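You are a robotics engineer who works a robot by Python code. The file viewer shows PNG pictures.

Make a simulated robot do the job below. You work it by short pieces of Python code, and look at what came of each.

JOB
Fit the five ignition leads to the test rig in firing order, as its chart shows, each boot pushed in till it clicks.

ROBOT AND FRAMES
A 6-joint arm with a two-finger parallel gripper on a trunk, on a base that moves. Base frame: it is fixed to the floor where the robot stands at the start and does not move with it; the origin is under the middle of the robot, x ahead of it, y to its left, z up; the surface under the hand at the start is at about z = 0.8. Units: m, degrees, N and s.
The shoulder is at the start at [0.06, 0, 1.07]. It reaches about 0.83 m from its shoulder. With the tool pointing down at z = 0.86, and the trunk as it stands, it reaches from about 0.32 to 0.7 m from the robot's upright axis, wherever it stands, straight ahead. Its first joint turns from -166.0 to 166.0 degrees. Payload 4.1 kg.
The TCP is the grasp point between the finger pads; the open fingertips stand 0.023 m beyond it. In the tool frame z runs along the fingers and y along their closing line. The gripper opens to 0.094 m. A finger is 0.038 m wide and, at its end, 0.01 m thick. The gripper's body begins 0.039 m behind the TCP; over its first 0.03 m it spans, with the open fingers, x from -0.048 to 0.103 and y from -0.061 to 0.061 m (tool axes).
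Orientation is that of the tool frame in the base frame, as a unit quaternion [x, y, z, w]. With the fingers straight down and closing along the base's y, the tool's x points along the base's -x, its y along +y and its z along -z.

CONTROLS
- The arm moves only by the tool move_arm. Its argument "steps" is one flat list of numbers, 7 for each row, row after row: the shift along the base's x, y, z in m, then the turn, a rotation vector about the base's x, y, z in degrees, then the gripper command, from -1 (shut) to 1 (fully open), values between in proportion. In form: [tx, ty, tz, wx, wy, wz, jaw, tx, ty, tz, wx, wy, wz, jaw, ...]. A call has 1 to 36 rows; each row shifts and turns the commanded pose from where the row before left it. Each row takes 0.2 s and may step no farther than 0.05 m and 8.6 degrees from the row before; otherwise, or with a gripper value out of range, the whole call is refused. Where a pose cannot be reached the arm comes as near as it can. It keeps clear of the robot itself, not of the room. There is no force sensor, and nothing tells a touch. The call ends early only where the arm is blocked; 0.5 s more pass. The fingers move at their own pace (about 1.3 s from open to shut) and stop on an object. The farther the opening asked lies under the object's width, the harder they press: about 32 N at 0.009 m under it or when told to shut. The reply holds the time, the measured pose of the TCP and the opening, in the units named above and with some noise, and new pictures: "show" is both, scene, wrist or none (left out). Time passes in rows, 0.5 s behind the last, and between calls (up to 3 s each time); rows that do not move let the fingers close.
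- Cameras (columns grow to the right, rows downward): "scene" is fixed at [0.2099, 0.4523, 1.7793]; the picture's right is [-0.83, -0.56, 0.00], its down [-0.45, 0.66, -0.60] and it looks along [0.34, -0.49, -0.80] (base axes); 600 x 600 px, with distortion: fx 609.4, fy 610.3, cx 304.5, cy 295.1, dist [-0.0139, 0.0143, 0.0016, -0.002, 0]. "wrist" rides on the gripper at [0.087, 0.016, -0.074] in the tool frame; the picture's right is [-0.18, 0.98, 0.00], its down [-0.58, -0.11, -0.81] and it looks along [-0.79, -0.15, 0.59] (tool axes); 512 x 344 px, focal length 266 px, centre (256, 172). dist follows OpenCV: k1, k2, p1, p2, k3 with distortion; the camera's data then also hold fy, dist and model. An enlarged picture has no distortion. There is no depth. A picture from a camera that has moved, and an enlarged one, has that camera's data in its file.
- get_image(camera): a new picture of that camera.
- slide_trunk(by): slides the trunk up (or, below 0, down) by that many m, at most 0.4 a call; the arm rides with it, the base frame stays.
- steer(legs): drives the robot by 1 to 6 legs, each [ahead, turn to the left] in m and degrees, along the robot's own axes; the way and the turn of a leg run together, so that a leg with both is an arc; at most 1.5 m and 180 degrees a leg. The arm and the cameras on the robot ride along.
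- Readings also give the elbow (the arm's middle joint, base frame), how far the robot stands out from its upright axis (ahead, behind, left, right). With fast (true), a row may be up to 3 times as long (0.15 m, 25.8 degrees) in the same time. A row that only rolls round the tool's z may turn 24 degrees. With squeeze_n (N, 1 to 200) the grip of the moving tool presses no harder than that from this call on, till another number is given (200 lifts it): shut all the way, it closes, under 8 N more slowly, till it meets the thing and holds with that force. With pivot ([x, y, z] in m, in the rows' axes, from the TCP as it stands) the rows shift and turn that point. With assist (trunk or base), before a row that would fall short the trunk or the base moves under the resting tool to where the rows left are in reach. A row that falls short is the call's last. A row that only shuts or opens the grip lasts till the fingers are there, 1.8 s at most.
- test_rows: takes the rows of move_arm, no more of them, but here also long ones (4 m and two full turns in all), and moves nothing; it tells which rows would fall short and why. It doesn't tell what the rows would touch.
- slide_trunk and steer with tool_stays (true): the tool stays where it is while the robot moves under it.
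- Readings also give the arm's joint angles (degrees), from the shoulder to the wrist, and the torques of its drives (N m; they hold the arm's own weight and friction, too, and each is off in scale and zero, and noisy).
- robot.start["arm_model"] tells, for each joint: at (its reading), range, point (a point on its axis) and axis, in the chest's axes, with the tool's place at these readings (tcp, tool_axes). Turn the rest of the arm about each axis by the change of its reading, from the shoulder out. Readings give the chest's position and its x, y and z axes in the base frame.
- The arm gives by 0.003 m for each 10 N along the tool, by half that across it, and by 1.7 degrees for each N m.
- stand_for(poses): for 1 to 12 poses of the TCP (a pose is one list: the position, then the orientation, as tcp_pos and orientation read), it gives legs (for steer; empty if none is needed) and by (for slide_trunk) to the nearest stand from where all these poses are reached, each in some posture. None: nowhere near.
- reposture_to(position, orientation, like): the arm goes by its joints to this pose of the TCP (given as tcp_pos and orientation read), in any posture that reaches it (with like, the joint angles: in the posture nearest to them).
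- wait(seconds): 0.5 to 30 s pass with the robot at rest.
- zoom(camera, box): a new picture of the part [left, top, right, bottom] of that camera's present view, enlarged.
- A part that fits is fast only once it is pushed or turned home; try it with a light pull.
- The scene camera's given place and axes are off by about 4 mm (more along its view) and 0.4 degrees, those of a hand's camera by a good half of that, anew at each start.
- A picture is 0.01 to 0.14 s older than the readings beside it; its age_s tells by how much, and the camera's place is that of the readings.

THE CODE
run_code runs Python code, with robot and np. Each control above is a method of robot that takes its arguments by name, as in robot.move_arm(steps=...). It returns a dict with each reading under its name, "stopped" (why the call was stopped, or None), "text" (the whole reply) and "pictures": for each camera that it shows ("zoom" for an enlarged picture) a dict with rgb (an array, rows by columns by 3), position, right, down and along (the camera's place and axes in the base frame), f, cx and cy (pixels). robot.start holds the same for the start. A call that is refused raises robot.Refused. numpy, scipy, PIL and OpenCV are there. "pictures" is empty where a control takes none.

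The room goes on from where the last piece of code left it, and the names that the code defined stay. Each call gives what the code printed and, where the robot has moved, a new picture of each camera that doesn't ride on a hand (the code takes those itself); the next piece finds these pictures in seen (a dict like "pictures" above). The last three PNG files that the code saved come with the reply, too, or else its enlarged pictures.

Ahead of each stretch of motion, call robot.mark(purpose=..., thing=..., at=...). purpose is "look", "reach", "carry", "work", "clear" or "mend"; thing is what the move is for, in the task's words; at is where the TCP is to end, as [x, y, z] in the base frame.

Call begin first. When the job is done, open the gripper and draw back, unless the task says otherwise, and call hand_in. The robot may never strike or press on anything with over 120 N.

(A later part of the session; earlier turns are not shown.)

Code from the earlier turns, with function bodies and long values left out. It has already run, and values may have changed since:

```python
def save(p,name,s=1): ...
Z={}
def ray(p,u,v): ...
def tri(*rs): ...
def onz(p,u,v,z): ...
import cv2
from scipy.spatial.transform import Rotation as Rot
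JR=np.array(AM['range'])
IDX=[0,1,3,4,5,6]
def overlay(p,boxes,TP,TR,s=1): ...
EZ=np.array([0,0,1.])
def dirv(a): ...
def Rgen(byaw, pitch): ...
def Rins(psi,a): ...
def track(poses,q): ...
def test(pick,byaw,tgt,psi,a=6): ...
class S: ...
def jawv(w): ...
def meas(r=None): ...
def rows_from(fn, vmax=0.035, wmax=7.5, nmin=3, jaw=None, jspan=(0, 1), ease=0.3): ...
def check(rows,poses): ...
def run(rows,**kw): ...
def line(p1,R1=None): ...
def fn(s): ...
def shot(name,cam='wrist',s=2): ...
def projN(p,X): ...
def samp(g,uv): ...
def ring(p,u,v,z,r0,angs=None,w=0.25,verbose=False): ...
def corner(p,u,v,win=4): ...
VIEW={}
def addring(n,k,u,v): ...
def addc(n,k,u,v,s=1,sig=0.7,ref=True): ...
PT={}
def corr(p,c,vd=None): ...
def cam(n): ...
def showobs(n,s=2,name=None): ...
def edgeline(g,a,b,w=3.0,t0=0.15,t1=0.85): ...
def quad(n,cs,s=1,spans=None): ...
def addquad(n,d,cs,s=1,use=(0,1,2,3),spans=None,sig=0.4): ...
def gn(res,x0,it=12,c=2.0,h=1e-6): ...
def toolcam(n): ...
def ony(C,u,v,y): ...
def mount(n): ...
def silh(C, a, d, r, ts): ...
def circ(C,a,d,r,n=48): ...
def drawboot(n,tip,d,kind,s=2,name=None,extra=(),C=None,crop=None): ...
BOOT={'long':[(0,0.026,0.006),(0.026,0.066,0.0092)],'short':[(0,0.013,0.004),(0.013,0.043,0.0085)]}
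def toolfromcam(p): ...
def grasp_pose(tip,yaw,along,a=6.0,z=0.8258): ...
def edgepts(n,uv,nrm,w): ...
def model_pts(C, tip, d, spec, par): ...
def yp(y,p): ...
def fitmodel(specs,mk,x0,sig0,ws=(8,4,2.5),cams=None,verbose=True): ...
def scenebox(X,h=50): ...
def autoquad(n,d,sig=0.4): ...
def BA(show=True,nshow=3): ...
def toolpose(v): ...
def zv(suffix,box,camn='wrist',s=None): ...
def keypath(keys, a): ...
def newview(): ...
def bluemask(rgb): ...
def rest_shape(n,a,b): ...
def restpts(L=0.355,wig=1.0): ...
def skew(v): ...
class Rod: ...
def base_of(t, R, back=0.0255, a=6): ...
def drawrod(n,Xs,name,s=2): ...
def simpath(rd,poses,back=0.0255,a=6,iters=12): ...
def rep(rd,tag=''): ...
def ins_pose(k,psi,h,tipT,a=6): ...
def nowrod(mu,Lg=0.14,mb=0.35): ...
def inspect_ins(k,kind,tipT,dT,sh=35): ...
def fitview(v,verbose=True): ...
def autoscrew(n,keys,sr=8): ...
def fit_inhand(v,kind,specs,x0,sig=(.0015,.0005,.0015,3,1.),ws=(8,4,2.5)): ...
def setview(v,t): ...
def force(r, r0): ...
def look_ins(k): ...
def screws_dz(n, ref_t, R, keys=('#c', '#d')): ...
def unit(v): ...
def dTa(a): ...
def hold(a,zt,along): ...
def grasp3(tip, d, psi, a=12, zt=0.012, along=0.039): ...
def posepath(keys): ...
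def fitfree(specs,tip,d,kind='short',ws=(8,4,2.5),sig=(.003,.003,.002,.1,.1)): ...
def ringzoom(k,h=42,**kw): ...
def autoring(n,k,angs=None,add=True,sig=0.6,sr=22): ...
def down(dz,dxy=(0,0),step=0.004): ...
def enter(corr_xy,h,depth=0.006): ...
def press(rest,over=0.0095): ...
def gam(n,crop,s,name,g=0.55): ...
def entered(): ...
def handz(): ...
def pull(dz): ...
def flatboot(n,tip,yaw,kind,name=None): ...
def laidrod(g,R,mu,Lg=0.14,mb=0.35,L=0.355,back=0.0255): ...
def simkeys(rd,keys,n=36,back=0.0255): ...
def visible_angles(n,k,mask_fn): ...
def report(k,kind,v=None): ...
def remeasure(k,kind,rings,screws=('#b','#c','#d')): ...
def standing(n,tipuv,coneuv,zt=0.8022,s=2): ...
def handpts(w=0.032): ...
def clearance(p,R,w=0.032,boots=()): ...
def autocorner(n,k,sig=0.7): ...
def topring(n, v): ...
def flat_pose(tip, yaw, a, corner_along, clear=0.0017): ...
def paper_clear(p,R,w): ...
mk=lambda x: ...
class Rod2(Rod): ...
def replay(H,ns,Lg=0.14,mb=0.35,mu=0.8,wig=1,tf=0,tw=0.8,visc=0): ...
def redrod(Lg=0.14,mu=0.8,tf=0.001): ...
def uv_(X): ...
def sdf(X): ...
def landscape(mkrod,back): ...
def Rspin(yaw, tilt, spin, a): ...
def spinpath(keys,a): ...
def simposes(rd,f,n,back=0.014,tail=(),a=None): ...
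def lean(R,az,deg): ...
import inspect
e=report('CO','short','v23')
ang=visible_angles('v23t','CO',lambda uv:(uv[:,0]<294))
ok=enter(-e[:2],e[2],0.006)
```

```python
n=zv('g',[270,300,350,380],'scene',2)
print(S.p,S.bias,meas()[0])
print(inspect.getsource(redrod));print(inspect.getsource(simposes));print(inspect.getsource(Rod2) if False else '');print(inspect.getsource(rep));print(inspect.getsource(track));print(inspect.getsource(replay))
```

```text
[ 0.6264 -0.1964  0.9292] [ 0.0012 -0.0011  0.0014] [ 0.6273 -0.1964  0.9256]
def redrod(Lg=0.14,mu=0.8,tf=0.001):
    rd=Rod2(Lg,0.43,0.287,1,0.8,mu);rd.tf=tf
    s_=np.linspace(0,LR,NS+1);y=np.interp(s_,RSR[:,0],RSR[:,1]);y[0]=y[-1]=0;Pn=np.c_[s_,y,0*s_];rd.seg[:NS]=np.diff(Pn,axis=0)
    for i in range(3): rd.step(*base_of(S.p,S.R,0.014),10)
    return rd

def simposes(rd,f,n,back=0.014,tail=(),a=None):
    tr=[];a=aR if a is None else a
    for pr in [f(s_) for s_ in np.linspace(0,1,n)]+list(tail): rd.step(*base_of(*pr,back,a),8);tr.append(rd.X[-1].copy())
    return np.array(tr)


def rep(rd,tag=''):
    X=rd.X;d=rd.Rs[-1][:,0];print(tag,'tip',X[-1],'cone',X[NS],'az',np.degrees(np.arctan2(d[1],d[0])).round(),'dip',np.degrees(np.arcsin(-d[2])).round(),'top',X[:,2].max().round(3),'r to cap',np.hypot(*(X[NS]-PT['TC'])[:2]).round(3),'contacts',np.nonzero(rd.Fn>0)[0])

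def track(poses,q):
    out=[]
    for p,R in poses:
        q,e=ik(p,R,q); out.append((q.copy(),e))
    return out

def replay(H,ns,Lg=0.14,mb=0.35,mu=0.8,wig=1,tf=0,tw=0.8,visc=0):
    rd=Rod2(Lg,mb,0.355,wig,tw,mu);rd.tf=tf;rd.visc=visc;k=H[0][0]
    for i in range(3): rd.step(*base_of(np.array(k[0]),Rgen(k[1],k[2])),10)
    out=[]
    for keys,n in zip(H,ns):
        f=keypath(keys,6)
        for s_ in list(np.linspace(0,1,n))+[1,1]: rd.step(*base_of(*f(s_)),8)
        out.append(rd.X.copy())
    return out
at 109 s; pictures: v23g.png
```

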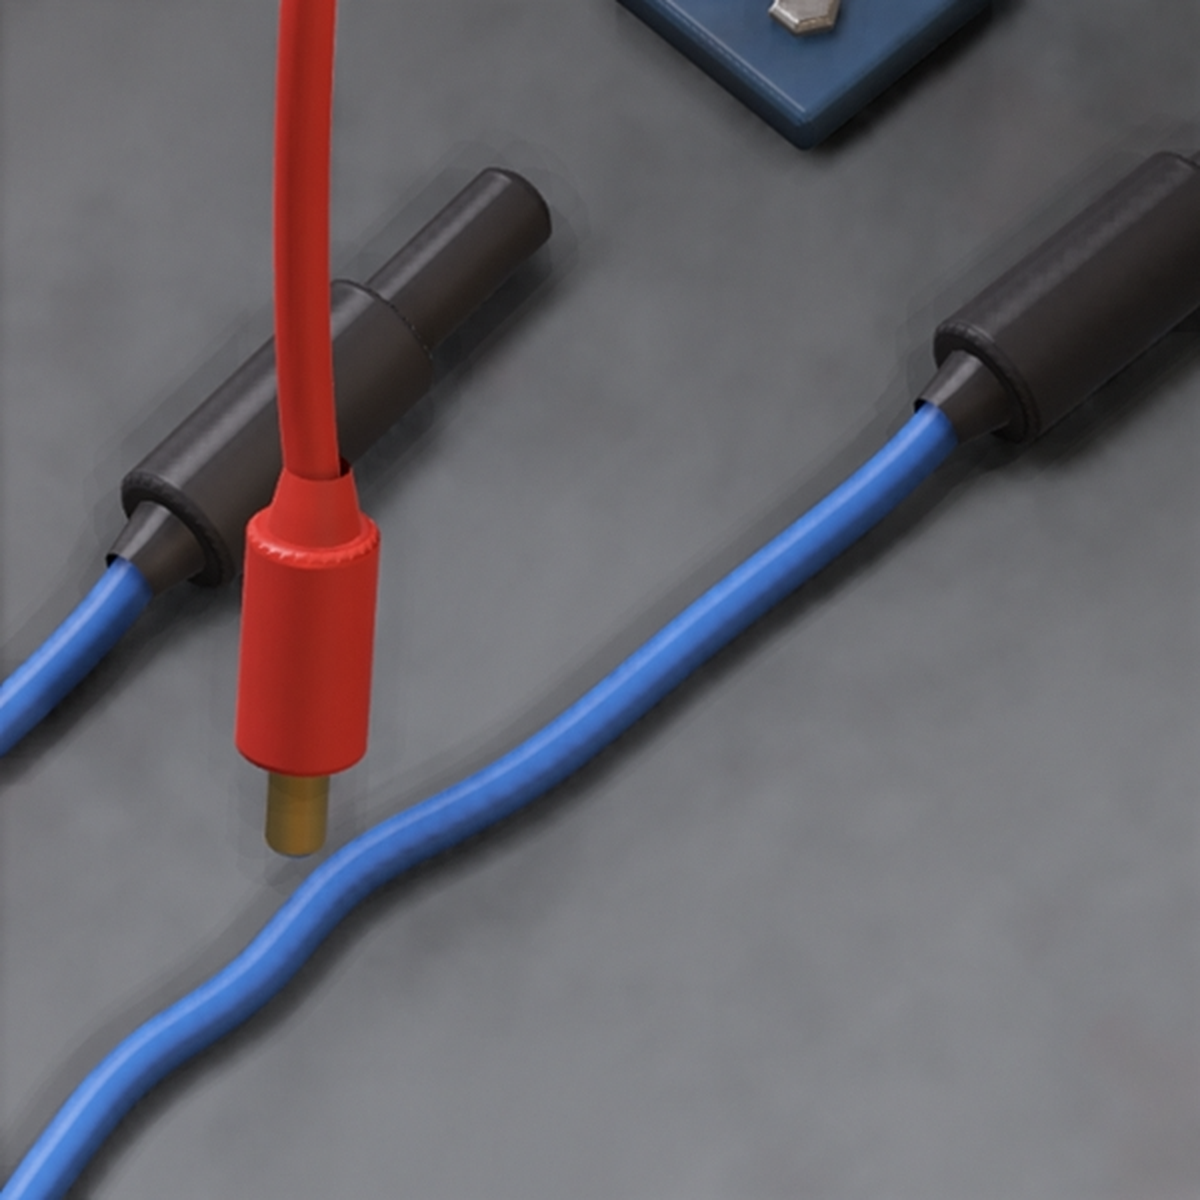

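```python
from scipy import ndimage as ndi
bodyS=[('side',1,0,.016,.041),('side',1,1,.016,.041),('side',0,0,.002,.007),('side',0,1,.002,.007),('rim',0,0,-60,60,0.0007),('rim',1,0,-70,70,0.001),('rim',1,1,100,125,0.0007),('rim',1,1,235,260,0.0007)]
def redblob(n,X):
    C=cam(n);rgb=Z[n]['rgb'].astype(float);m=((rgb[...,0]>1.8*rgb[...,1])&(rgb[...,0]>45)).astype(np.uint8)
    wpx=0.016*C['f']/((X-C['position'])@C['along']);k=int(wpx*0.72)|1
    b=cv2.morphologyEx(m,cv2.MORPH_OPEN,cv2.getStructuringElement(cv2.MORPH_ELLIPSE,(k,k)));lab,nl=ndi.label(b);i=np.argmax(ndi.sum(b,lab,range(1,nl+1)))+1
    ys,xs=np.nonzero(lab==i);c=np.array([xs.mean()+.5,ys.mean()+.5]);ev=np.linalg.eigh(np.cov(xs,ys))[1][:,1];return c,ev*np.sign(ev[1])
def polar(X): q=X-PT['CO'];return np.degrees(np.arctan2(q[1],q[0])),np.hypot(*q[:2])
def spinCO(tip,d,da): Rz=Rot.from_euler('z',da,degrees=True).as_matrix();return PT['CO']+Rz@(tip-PT['CO']),Rz@d
def redscene(n,zc=0.848,dip=58):
    C=cam(n);c,ev=redblob(n,np.array([.56,-.02,zc]));X=onz(C,*c,zc);best=[]
    for az in np.arange(40,180,1.):
        d=dirv(az)*np.cos(np.radians(dip))-EZ*np.sin(np.radians(dip));e_=projN(C,X+d*.01)-projN(C,X);best.append((unit(e_)@ev,az,d))
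    d=max(best,key=lambda b:b[0])[2];tip,d=fitfree({n:bodyS},X+d*0.0295,d,ws=(12,6,3,2.5),sig=(.012,.012,.012,.2,.2))
    print(n,'polar',np.round(polar(tip-d*.039),3));return tip,d
tf_,df_=redscene('v23f');tg_,dg_=redscene('v23g')
rr=robot.zoom(camera='scene',box=[245,300,325,380]);Z['v23k']=rr['pictures']['zoom'];VIEW['v23k']=('scene','v23');print(rr.get('time_s'),list(rr.keys()))
tk_,dk_=redscene('v23k');drawboot('v23k',tk_,dk_,'short',2,'a.png')
al,rad=polar(tk_-dk_*.039);dip=np.degrees(np.arcsin(-dk_[2]))
good=(0.80<tk_[2]<0.85) and (0.16<rad<0.24) and (42<dip<75)
tp,dp=spinCO(tk_,dk_,-7)
gG,RG=grasp3(tp,dp,10,15,0.014,0.039);print('grasp',gG,RG[:,2],clearance(gG,RG,0.04))
pre=gG-RG[:,2]*0.06-S.bias;p0=S.p+[0,0,-0.003];bk=p0-S.R[:,2]*0.05
if good:
    p_,j_=S.p.copy(),S.jaw;S.p=p0;S.jaw=jawv(0.026)
    Rm=Rot.from_rotvec(0.55*Rot.from_matrix(RG@S.R.T).as_rotvec()).as_matrix()@S.R
    f=posepath([(p0-S.R[:,2]*0.03,S.R),(p0-S.R[:,2]*0.06+[0,0.012,0.002],S.R),(0.5*(bk+pre)+[-0.025,0,0.012],Rm),(pre,RG)])
    rows,poses=rows_from(f,jaw=jawv(0.04),jspan=(0.4,0.9));S.p,S.jaw=p_,j_
    Q=check(rows,poses);cl=[min(v[1] for v in clearance(p+S.bias,R,0.03,('T3','T4')).values()) for p,R in poses];print(cl)
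    marg=np.minimum(Q-JR[:,0],JR[:,1]-Q)[:,IDX].min()
    if marg>1 and min(cl[4:])>8:
        robot.mark(purpose='clear',thing='red ignition lead boot in the coil',at=[float(x) for x in bk])
        run([[0,0,-0.003,0,0,0,jawv(0.026)],[0,0,0,0,0,0,jawv(0.026)]])
        robot.mark(purpose='reach',thing='free boot of the red ignition lead',at=[float(x) for x in gG])
        r=run(rows);v=newview();save(Z[v],'c.png',2);zv('t',[235,295,315,375],'scene',2)
```

```text
fit [ 0.5291 -0.0033  0.8301 -0.019   0.0931] med|res| 0.68 sd [0.0011 0.0016 0.0035 0.0094 0.0104]
tip [ 0.5291 -0.0033  0.8301] dir [-0.261   0.3989 -0.8791] az 123.2 dip 61.5
v23f polar [121.774   0.203]
fit [0.5455 0.0072 0.8314 0.0009 0.0965] med|res| 0.71 sd [0.0012 0.0016 0.0035 0.0095 0.01  ]
tip [0.5455 0.0072 0.8314] dir [-0.211   0.4096 -0.8875] az 117.3 dip 62.6
v23g polar [116.859   0.204]
None ['stopped', 'text', '7.50 times; it has an f, cx and cy of its own', 'pictures']
fit [ 0.5581  0.0148  0.8333 -0.014   0.1004] med|res| 0.69 sd [0.0013 0.0016 0.0035 0.0095 0.0098]
tip [0.5581 0.0148 0.8333] dir [-0.1764  0.4273 -0.8867] az 112.4 dip 62.5
v23k polar [113.182   0.206]
grasp [0.5759 0.0024 0.8716] [ 0.9151  0.3021 -0.2671] {'fingers': ('bench', 35.5), 'body': ('bench', 34.7), 'cam': ('bench', 132.4), 'wrist': ('bench', 38.2)}
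rows 11 end q [ 13.  45.   0. 132. 148.  71.  31.] margins [127.  64.  15.  16.  44. 141.] maxstep 8.0 ikerr 0.0
[7.1, 8.7, 14.1, 37.7, 62.9, 81.5, 77.3, 68.0, 58.7, 52.8, 50.7]
t 112.3 tcp [ 0.6282 -0.1974  0.9287] err mm [ 1.8 -1.   2.5] rot [ 0.09 -0.07 -0.09] w 0.0255 q [32.5, 54.7, 0.0, 94.9, 120.3, 65.8, 26.2] chest [-0.0, -0.0003, 1.0697]
t 114.9 tcp [ 0.5198 -0.0155  0.8854] err mm [ 0.1 -0.8 -0.8] rot [ 0.07 -0.01 -0.04] w 0.0395 q [12.8, 44.7, 0.0, 131.2, 148.2, 71.1, 30.8] chest [-0.0, -0.0002, 1.0696]
v24 tool [ 0.52   -0.0156  0.8863] cam-cmd [-0.8 -0.8 -0.7] [0.12 0.03 0.04]
at 115 s; pictures: scene, a.png, c.png, v24t.png
```

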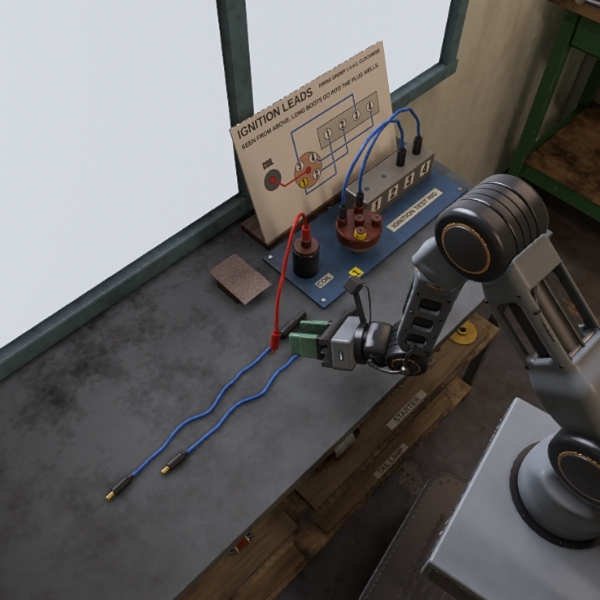

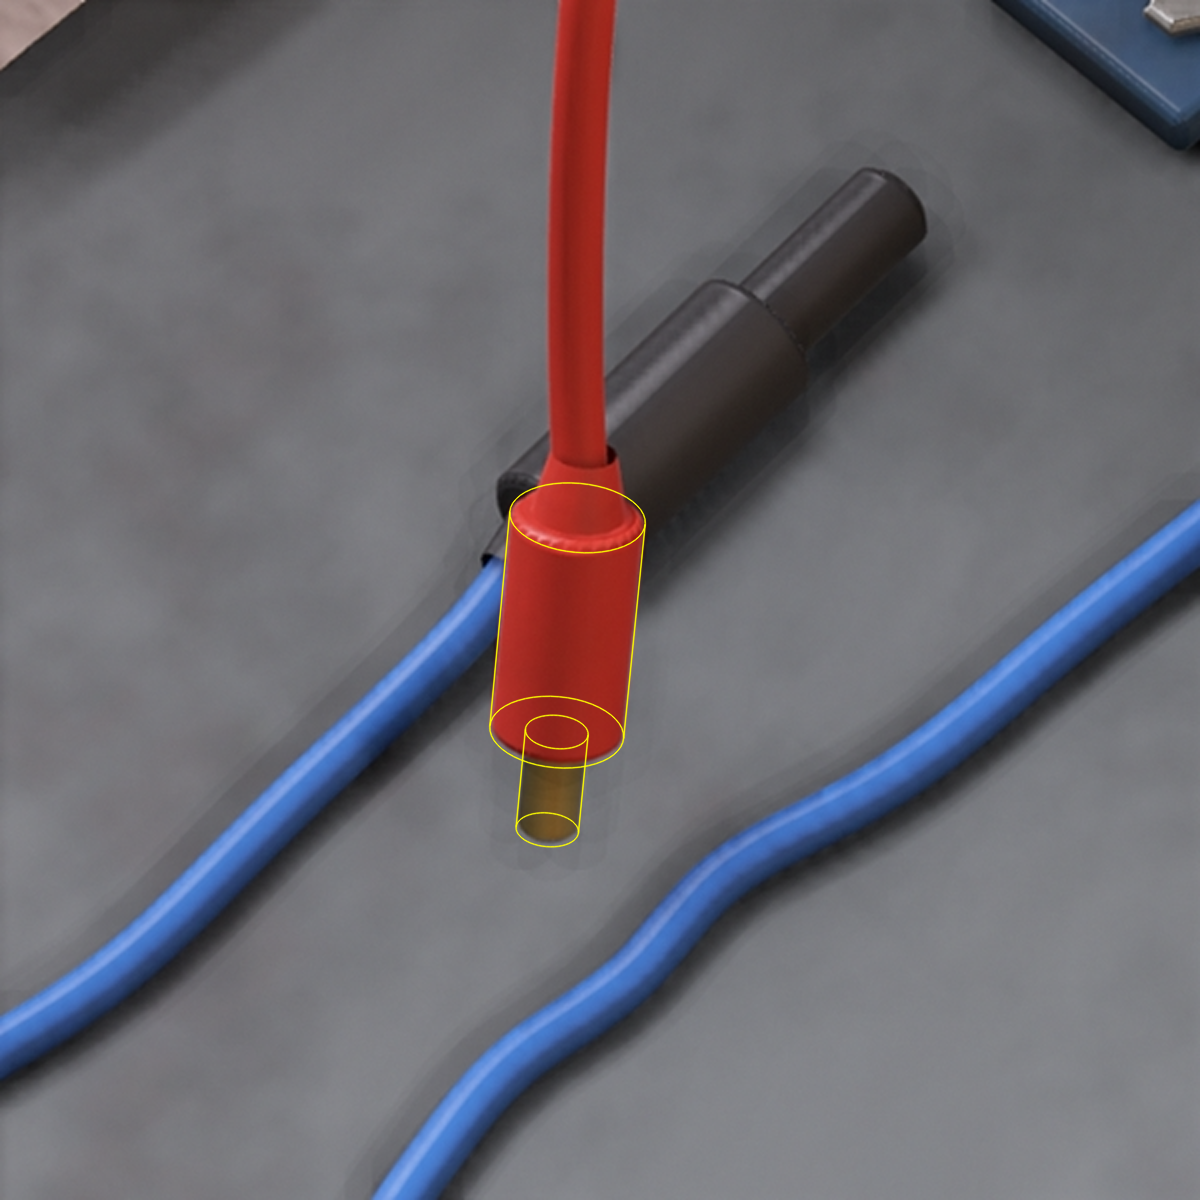

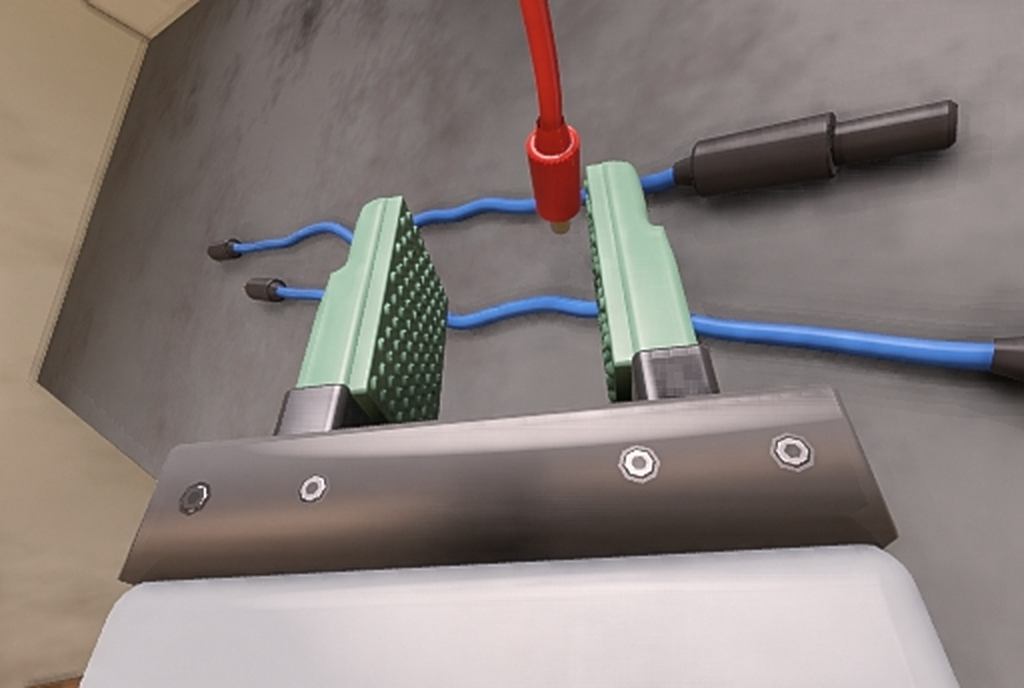

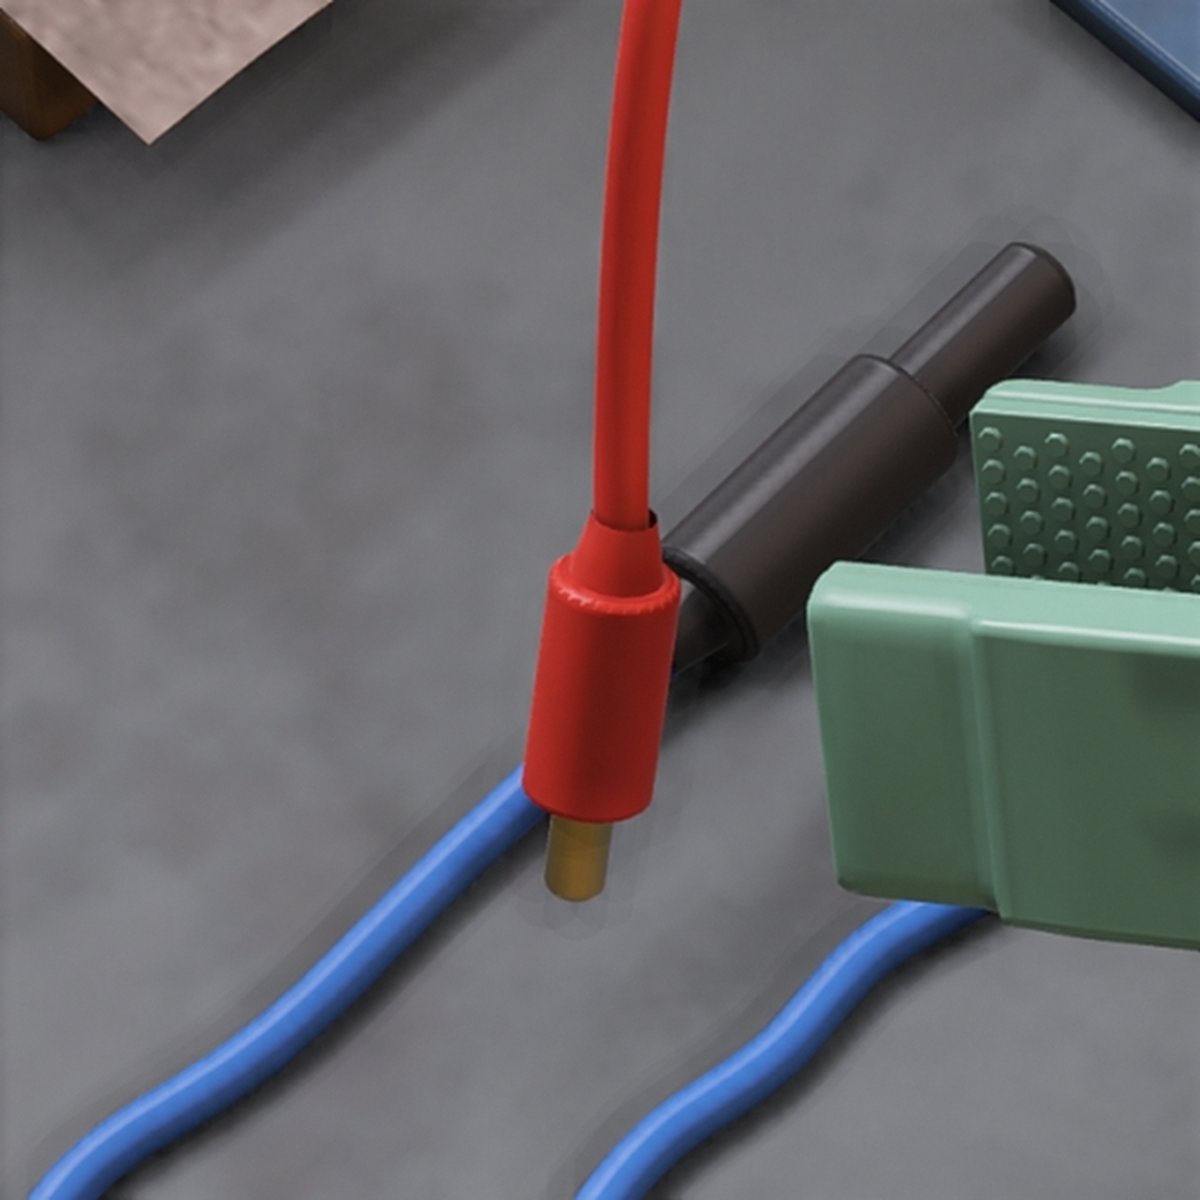

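```python
t24,d24=redscene('v24t');a24=polar(t24-d24*.039)[0]
v=newview();X=spinCO(t24-d24*.029,d24,-3)[0]
u,w=projN(cam(v),X);zv('h',[u-55,max(0,w-37),u+55,max(0,w-37)+74]);zv('t',scenebox(X,40),'scene')
t25,d25=redscene(v+'t');a25=polar(t25-d25*.039)[0];rate=(a25-a24)/3.05;print('deg/s',rate)
cw,_=redblob(v+'h',X);cs,_=redblob(v+'t',X);Xc=tri(ray(cam(v+'h'),*cw),ray(cam(v+'t'),*cs));Xc=Xc[0] if isinstance(Xc,tuple) else Xc;print('tri',Xc,t25-d25*.029)
bodyW=[('side',1,0,.016,.041),('side',1,1,.016,.041),('rim',0,0,-60,60,0.0007),('rim',1,0,-70,70,0.001),('rim',1,1,95,120,0.0007),('rim',1,1,240,265,0.0007)]
tip,d=fitfree({v+'h':bodyW,v+'t':bodyS},Xc+d25*0.0295,d25,ws=(12,6,3,2.5))
drawboot(v+'h',tip,d,'short',2,'a.png')
tp,dp=spinCO(tip,d,rate*1.9)
gG,RG=grasp3(tp,dp,10,15,0.0145,0.039);loc=S.R.T@(gG-S.bias-S.p);print('grasp',gG,'in tool axes',loc,np.degrees(Rot.from_matrix(RG@S.R.T).magnitude()))
if np.linalg.norm(tip-t25)<0.012 and abs(loc[0])<0.02 and abs(loc[1])<0.02 and 0.03<loc[2]<0.10:
    g=gG-S.bias
    rows,poses=rows_from(posepath([(g-RG[:,2]*0.033,RG),(g,RG)]),vmax=0.022,nmin=5,jaw=jawv(0.032),jspan=(0.4,1));check(rows,poses)
    robot.mark(purpose='reach',thing='free boot of the red ignition lead',at=[float(x) for x in gG])
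    r=run(list(rows)+[[0,0,0,0,0,0,-1]])
    v=newview();zv('h',[190,85,340,205],s=2);zv('t',scenebox(gG,45),'scene',2)
```

```text
fit [0.5727 0.0202 0.8306 0.0194 0.0724] med|res| 0.66 sd [0.0013 0.0015 0.0034 0.0089 0.0092]
tip [0.5727 0.0202 0.8306] dir [-0.1377  0.4464 -0.8842] az 107.1 dip 62.2
v24t polar [109.311   0.205]
v25 tool [ 0.52   -0.0156  0.8863] cam-cmd [-0.8 -0.8 -0.7] [0.12 0.03 0.04]
fit [0.5727 0.0203 0.8308 0.0251 0.0632] med|res| 0.65 sd [0.0013 0.0015 0.0034 0.0091 0.0094]
tip [0.5727 0.0203 0.8308] dir [-0.1384  0.451  -0.8818] az 107.1 dip 61.9
v25t polar [109.321   0.205]
deg/s 0.003281253375718518
tri [0.5788 0.0027 0.8448] [0.5767 0.0072 0.8563]
fit [ 0.576   0.0161  0.8212 -0.0317 -0.0214] med|res| 0.71 sd [0.0001 0.0001 0.0001 0.0023 0.0018]
tip [0.576  0.0161 0.8212] dir [-0.1628  0.475  -0.8648] az 108.9 dip 59.9
grasp [ 0.5693 -0.0071  0.8592] in tool axes [-0.0094  0.013   0.0544] 3.1048200426403363
rows 5 end q [ 10.  51.   0. 120. 148.  66.  36.] margins [151.  67.  17.  16.  45. 136.] maxstep 3.0 ikerr 0.0
t 117.2 tcp [ 0.5692 -0.0055  0.8589] err mm [1.2 0.6 1.1] rot [ 0.18 -0.13  0.13] w 0.014 q [10.3, 51.5, 0.0, 119.6, 148.0, 65.8, 36.3] chest [-0.0, -0.0003, 1.0696]
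v26 tool [ 0.5688 -0.0064  0.8591] cam-cmd [-0.4 -0.5  1.4] [ 0.13 -0.17  0.01]
at 117 s; pictures: scene, a.png, v26h.png, v26t.png
```

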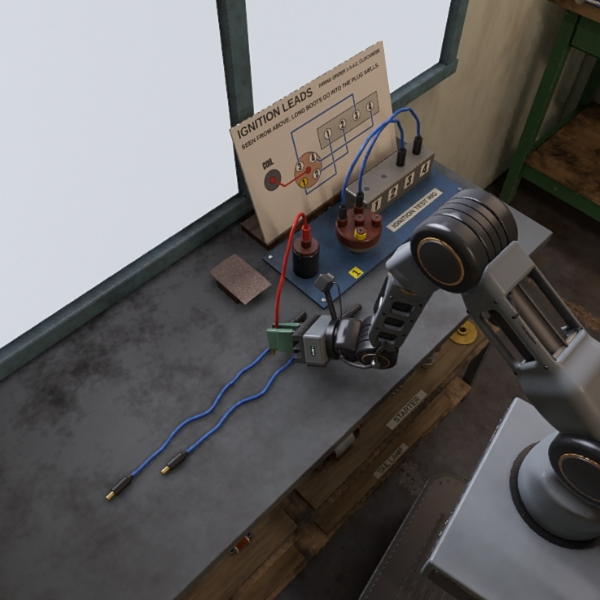

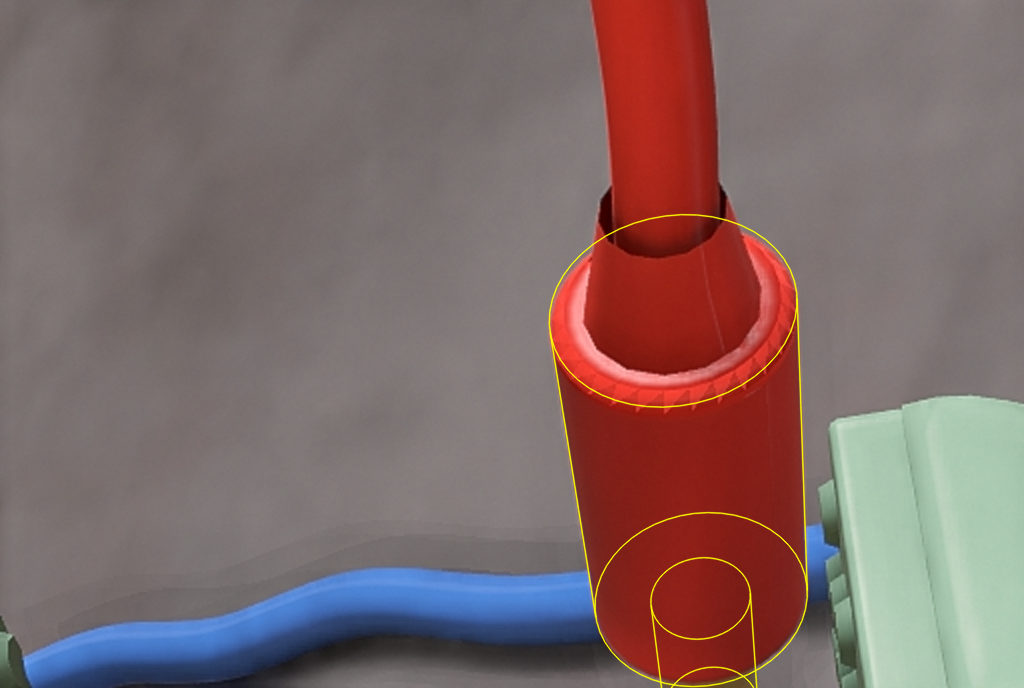

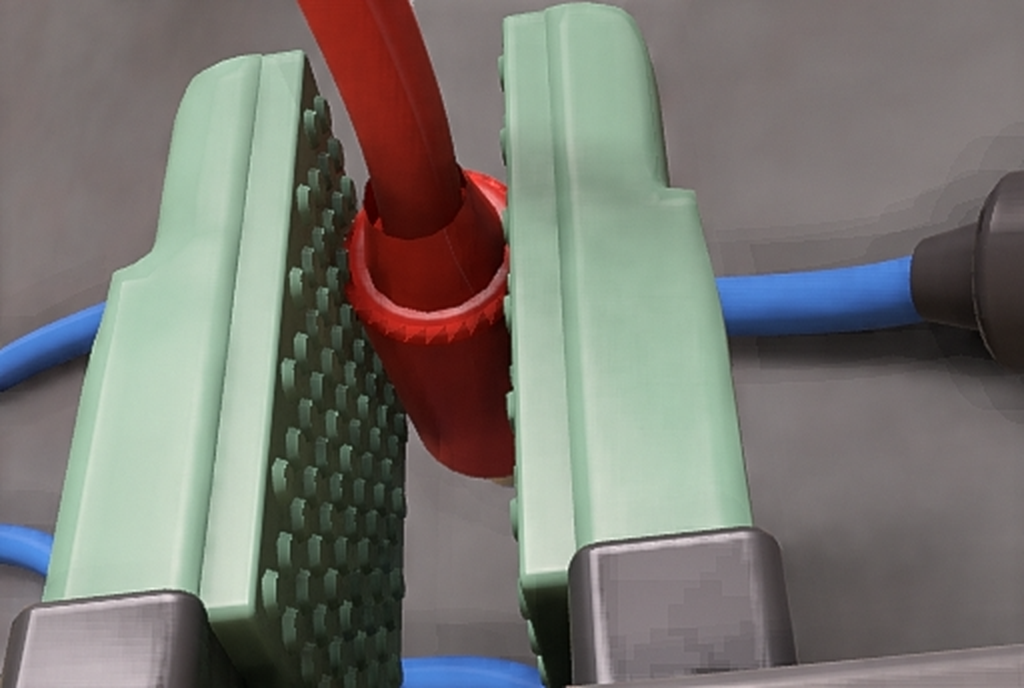

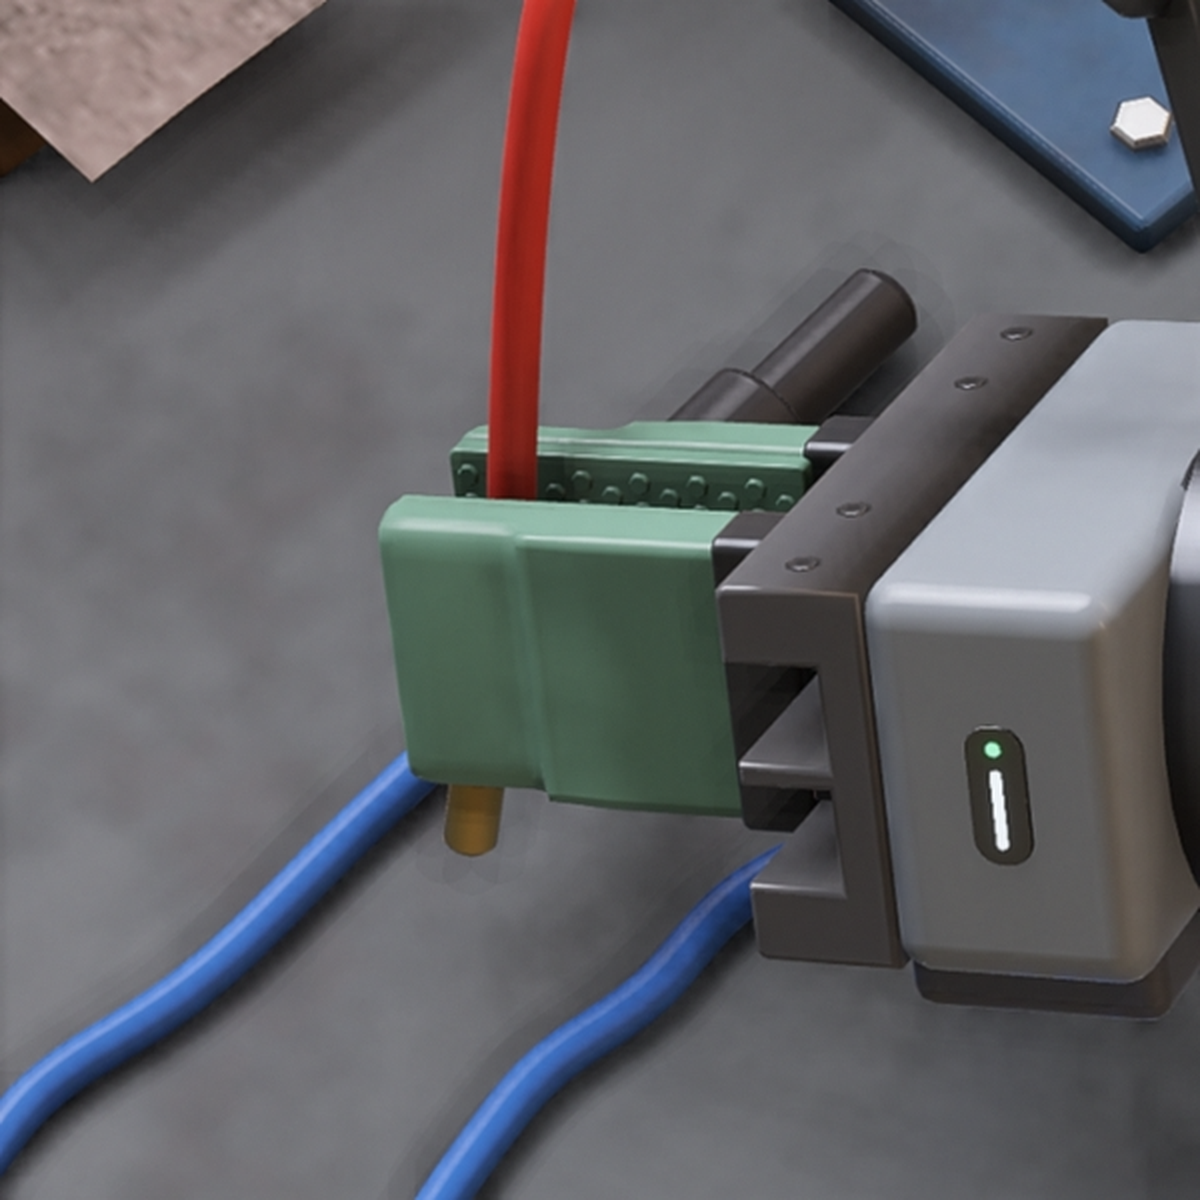

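```python
v='v26'
for k,(u,w) in {'#a':(1016,333),'#b':(970,383),'#c':(853,510),'#d':(802,565)}.items():
    t,R=toolpose(v);print(k,projN(cam('v26t'),t+R@PT[k])*2,(u,w))
autoscrew('v26t',['#a','#b','#c','#d'],sr=6);fitview(v)
zv('i',[215,105,305,200]);zv('p',scenebox(tip,25),'scene')
t,R=toolpose(v)
x0=np.r_[hold(15,0.016,0.0385),15,0]
drawboot('v26i',t+R@x0[:3],R@dTa(15),'short',2,'a.png');drawboot('v26p',t+R@x0[:3],R@dTa(15),'short',2,'b.png')
```

```text
#a [1019.7169  330.5751] (1016, 333)
#b [973.7413 380.4076] (970, 383)
#c [856.6492 507.2226] (853, 510)
#d [805.6327 562.0082] (802, 565)
#a 2.24 -1.5 1.0 [508.3585 166.2875]
#b 2.15 -1.5 1.25 [485.3706 191.4538]
#c 2.12 -2.0 1.0 [426.3246 254.6113]
#d 2.27 -1.5 0.75 [401.3164 281.7541]
view v26 [ 0.22  0.4  -0.15] [ 0.  0. -0.] res [-0.  -0.1 -0.1 -0.3  0.4 -0.  -0.1  0.2] true-cmd [1.02 0.05 1.15]
at 117 s; pictures: a.png, b.png
```

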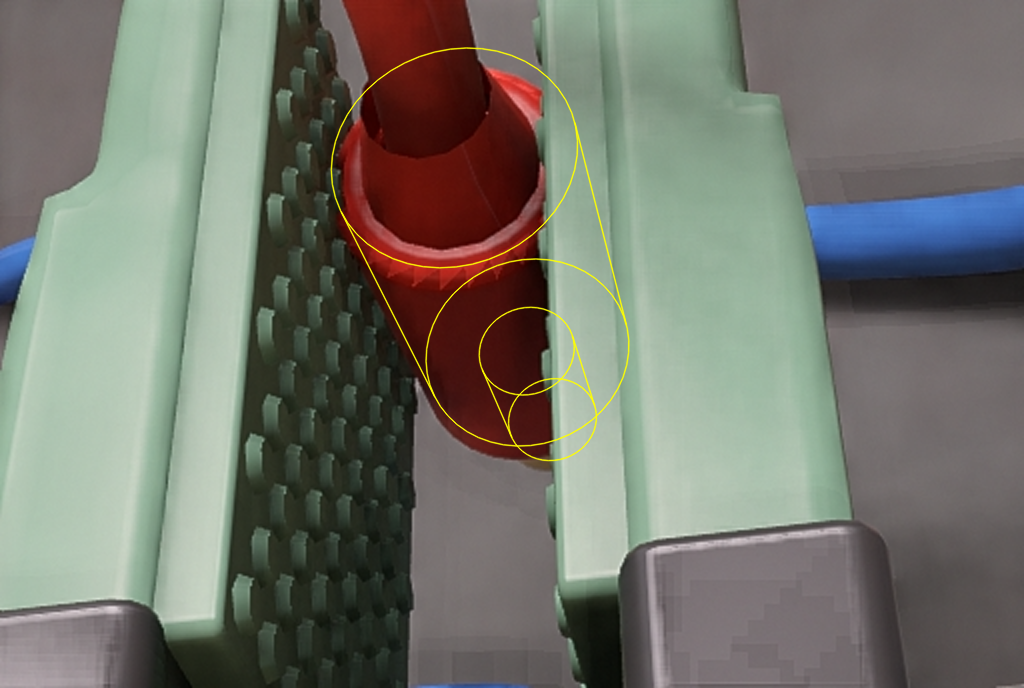

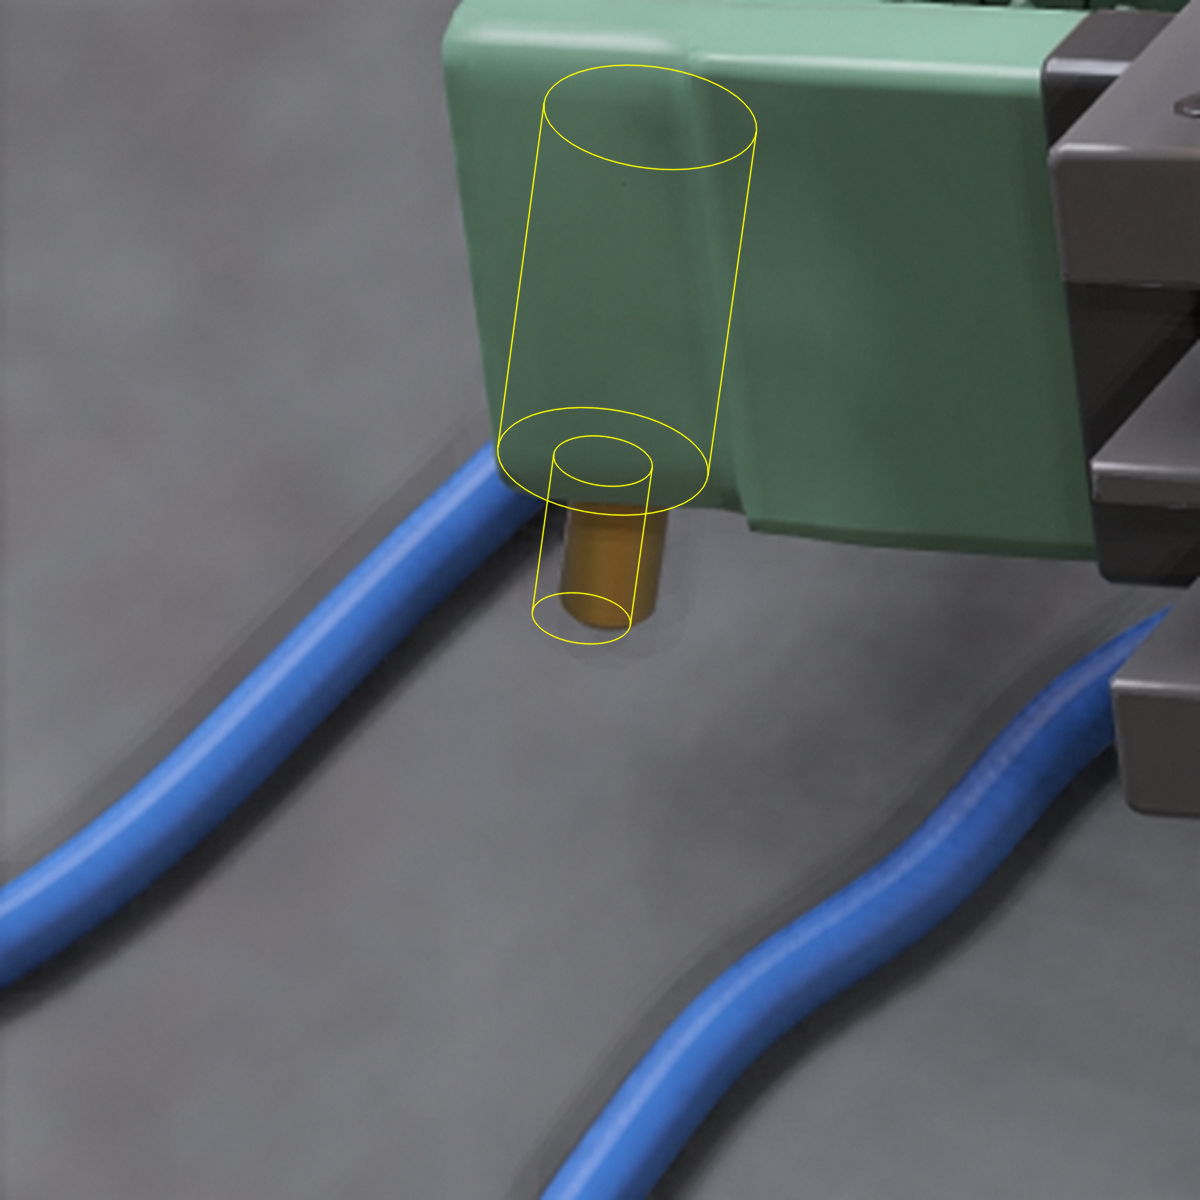

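```python
def sides(n,tip,d,seg,kind='short'):
    for sd in (0,1): print(n,sd,(silh(cam(n),tip,-d,BOOT[kind][seg][2],np.array([.02]))[sd]*2).round())
x0=np.r_[hold(15,0.0143,0.038),15,0];sides('v26i',t+R@x0[:3],R@dTa(15),1)
for a_ in (-90,-45,0,45,90,150,180,210):
    print(a_,(model_pts(cam('v26i'),t+R@x0[:3],R@dTa(15),[('rim',1,0,a_,a_+1)],BOOT['short'])[0][0]*2).round(),(model_pts(cam('v26i'),t+R@x0[:3],R@dTa(15),[('rim',1,1,a_,a_+1)],BOOT['short'])[0][0]*2).round())
```

```text
v26i 0 [[617. 303.]]
v26i 1 [[417. 380.]]
-90 [622. 322.] [572. 132.]
-45 [618. 395.] [567. 218.]
0 [558. 449.] [494. 282.]
45 [478. 449.] [398. 284.]
90 [427. 397.] [337. 224.]
150 [448. 304.] [364. 115.]
180 [491. 274.] [417.  80.]
210 [543. 267.] [479.  70.]
at 117 s; pictures: none, as the robot has not moved
```

```python
sp={'v26i':[('side',1,1,.016,.020),('rim',1,0,10,80,0.001),('rim',1,1,215,238,0.0007),('rim',1,1,80,115,0.0007)],'v26p':[('side',0,0,.002,.008),('side',0,1,.002,.008),('rim',0,0,-70,70,0.0007)]}
x,tipT,dT=fit_inhand(v,'short',sp,x0);print(tipT,dT)
drawboot('v26i',t+R@tipT,R@dT,'short',2,'a.png');drawboot('v26p',t+R@tipT,R@dT,'short',2,'b.png')
print('zt',tipT[2]+tipT[0]*np.tan(np.radians(x[3])),'along',-tipT[0]/np.cos(np.radians(x[3])))
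print([m for m in dir(Rod2) if not m.startswith('__')],Rod2.__mro__)
```

```text
fit [-0.0364 -0.0002  0.0238 15.3389 -0.5944] med|res| 0.86 sd [0.0001 0.0001 0.0001 0.1594 0.2046]
[-0.0364 -0.0002  0.0238] [-0.9643 -0.0104  0.2645]
zt 0.013847285124255673 along 0.03772824188653238
['creep', 'geom', 'step', 'tf', 'visc'] (<class 'Rod2'>, <class 'Rod'>, <class 'object'>)
at 117 s; pictures: a.png, b.png
```

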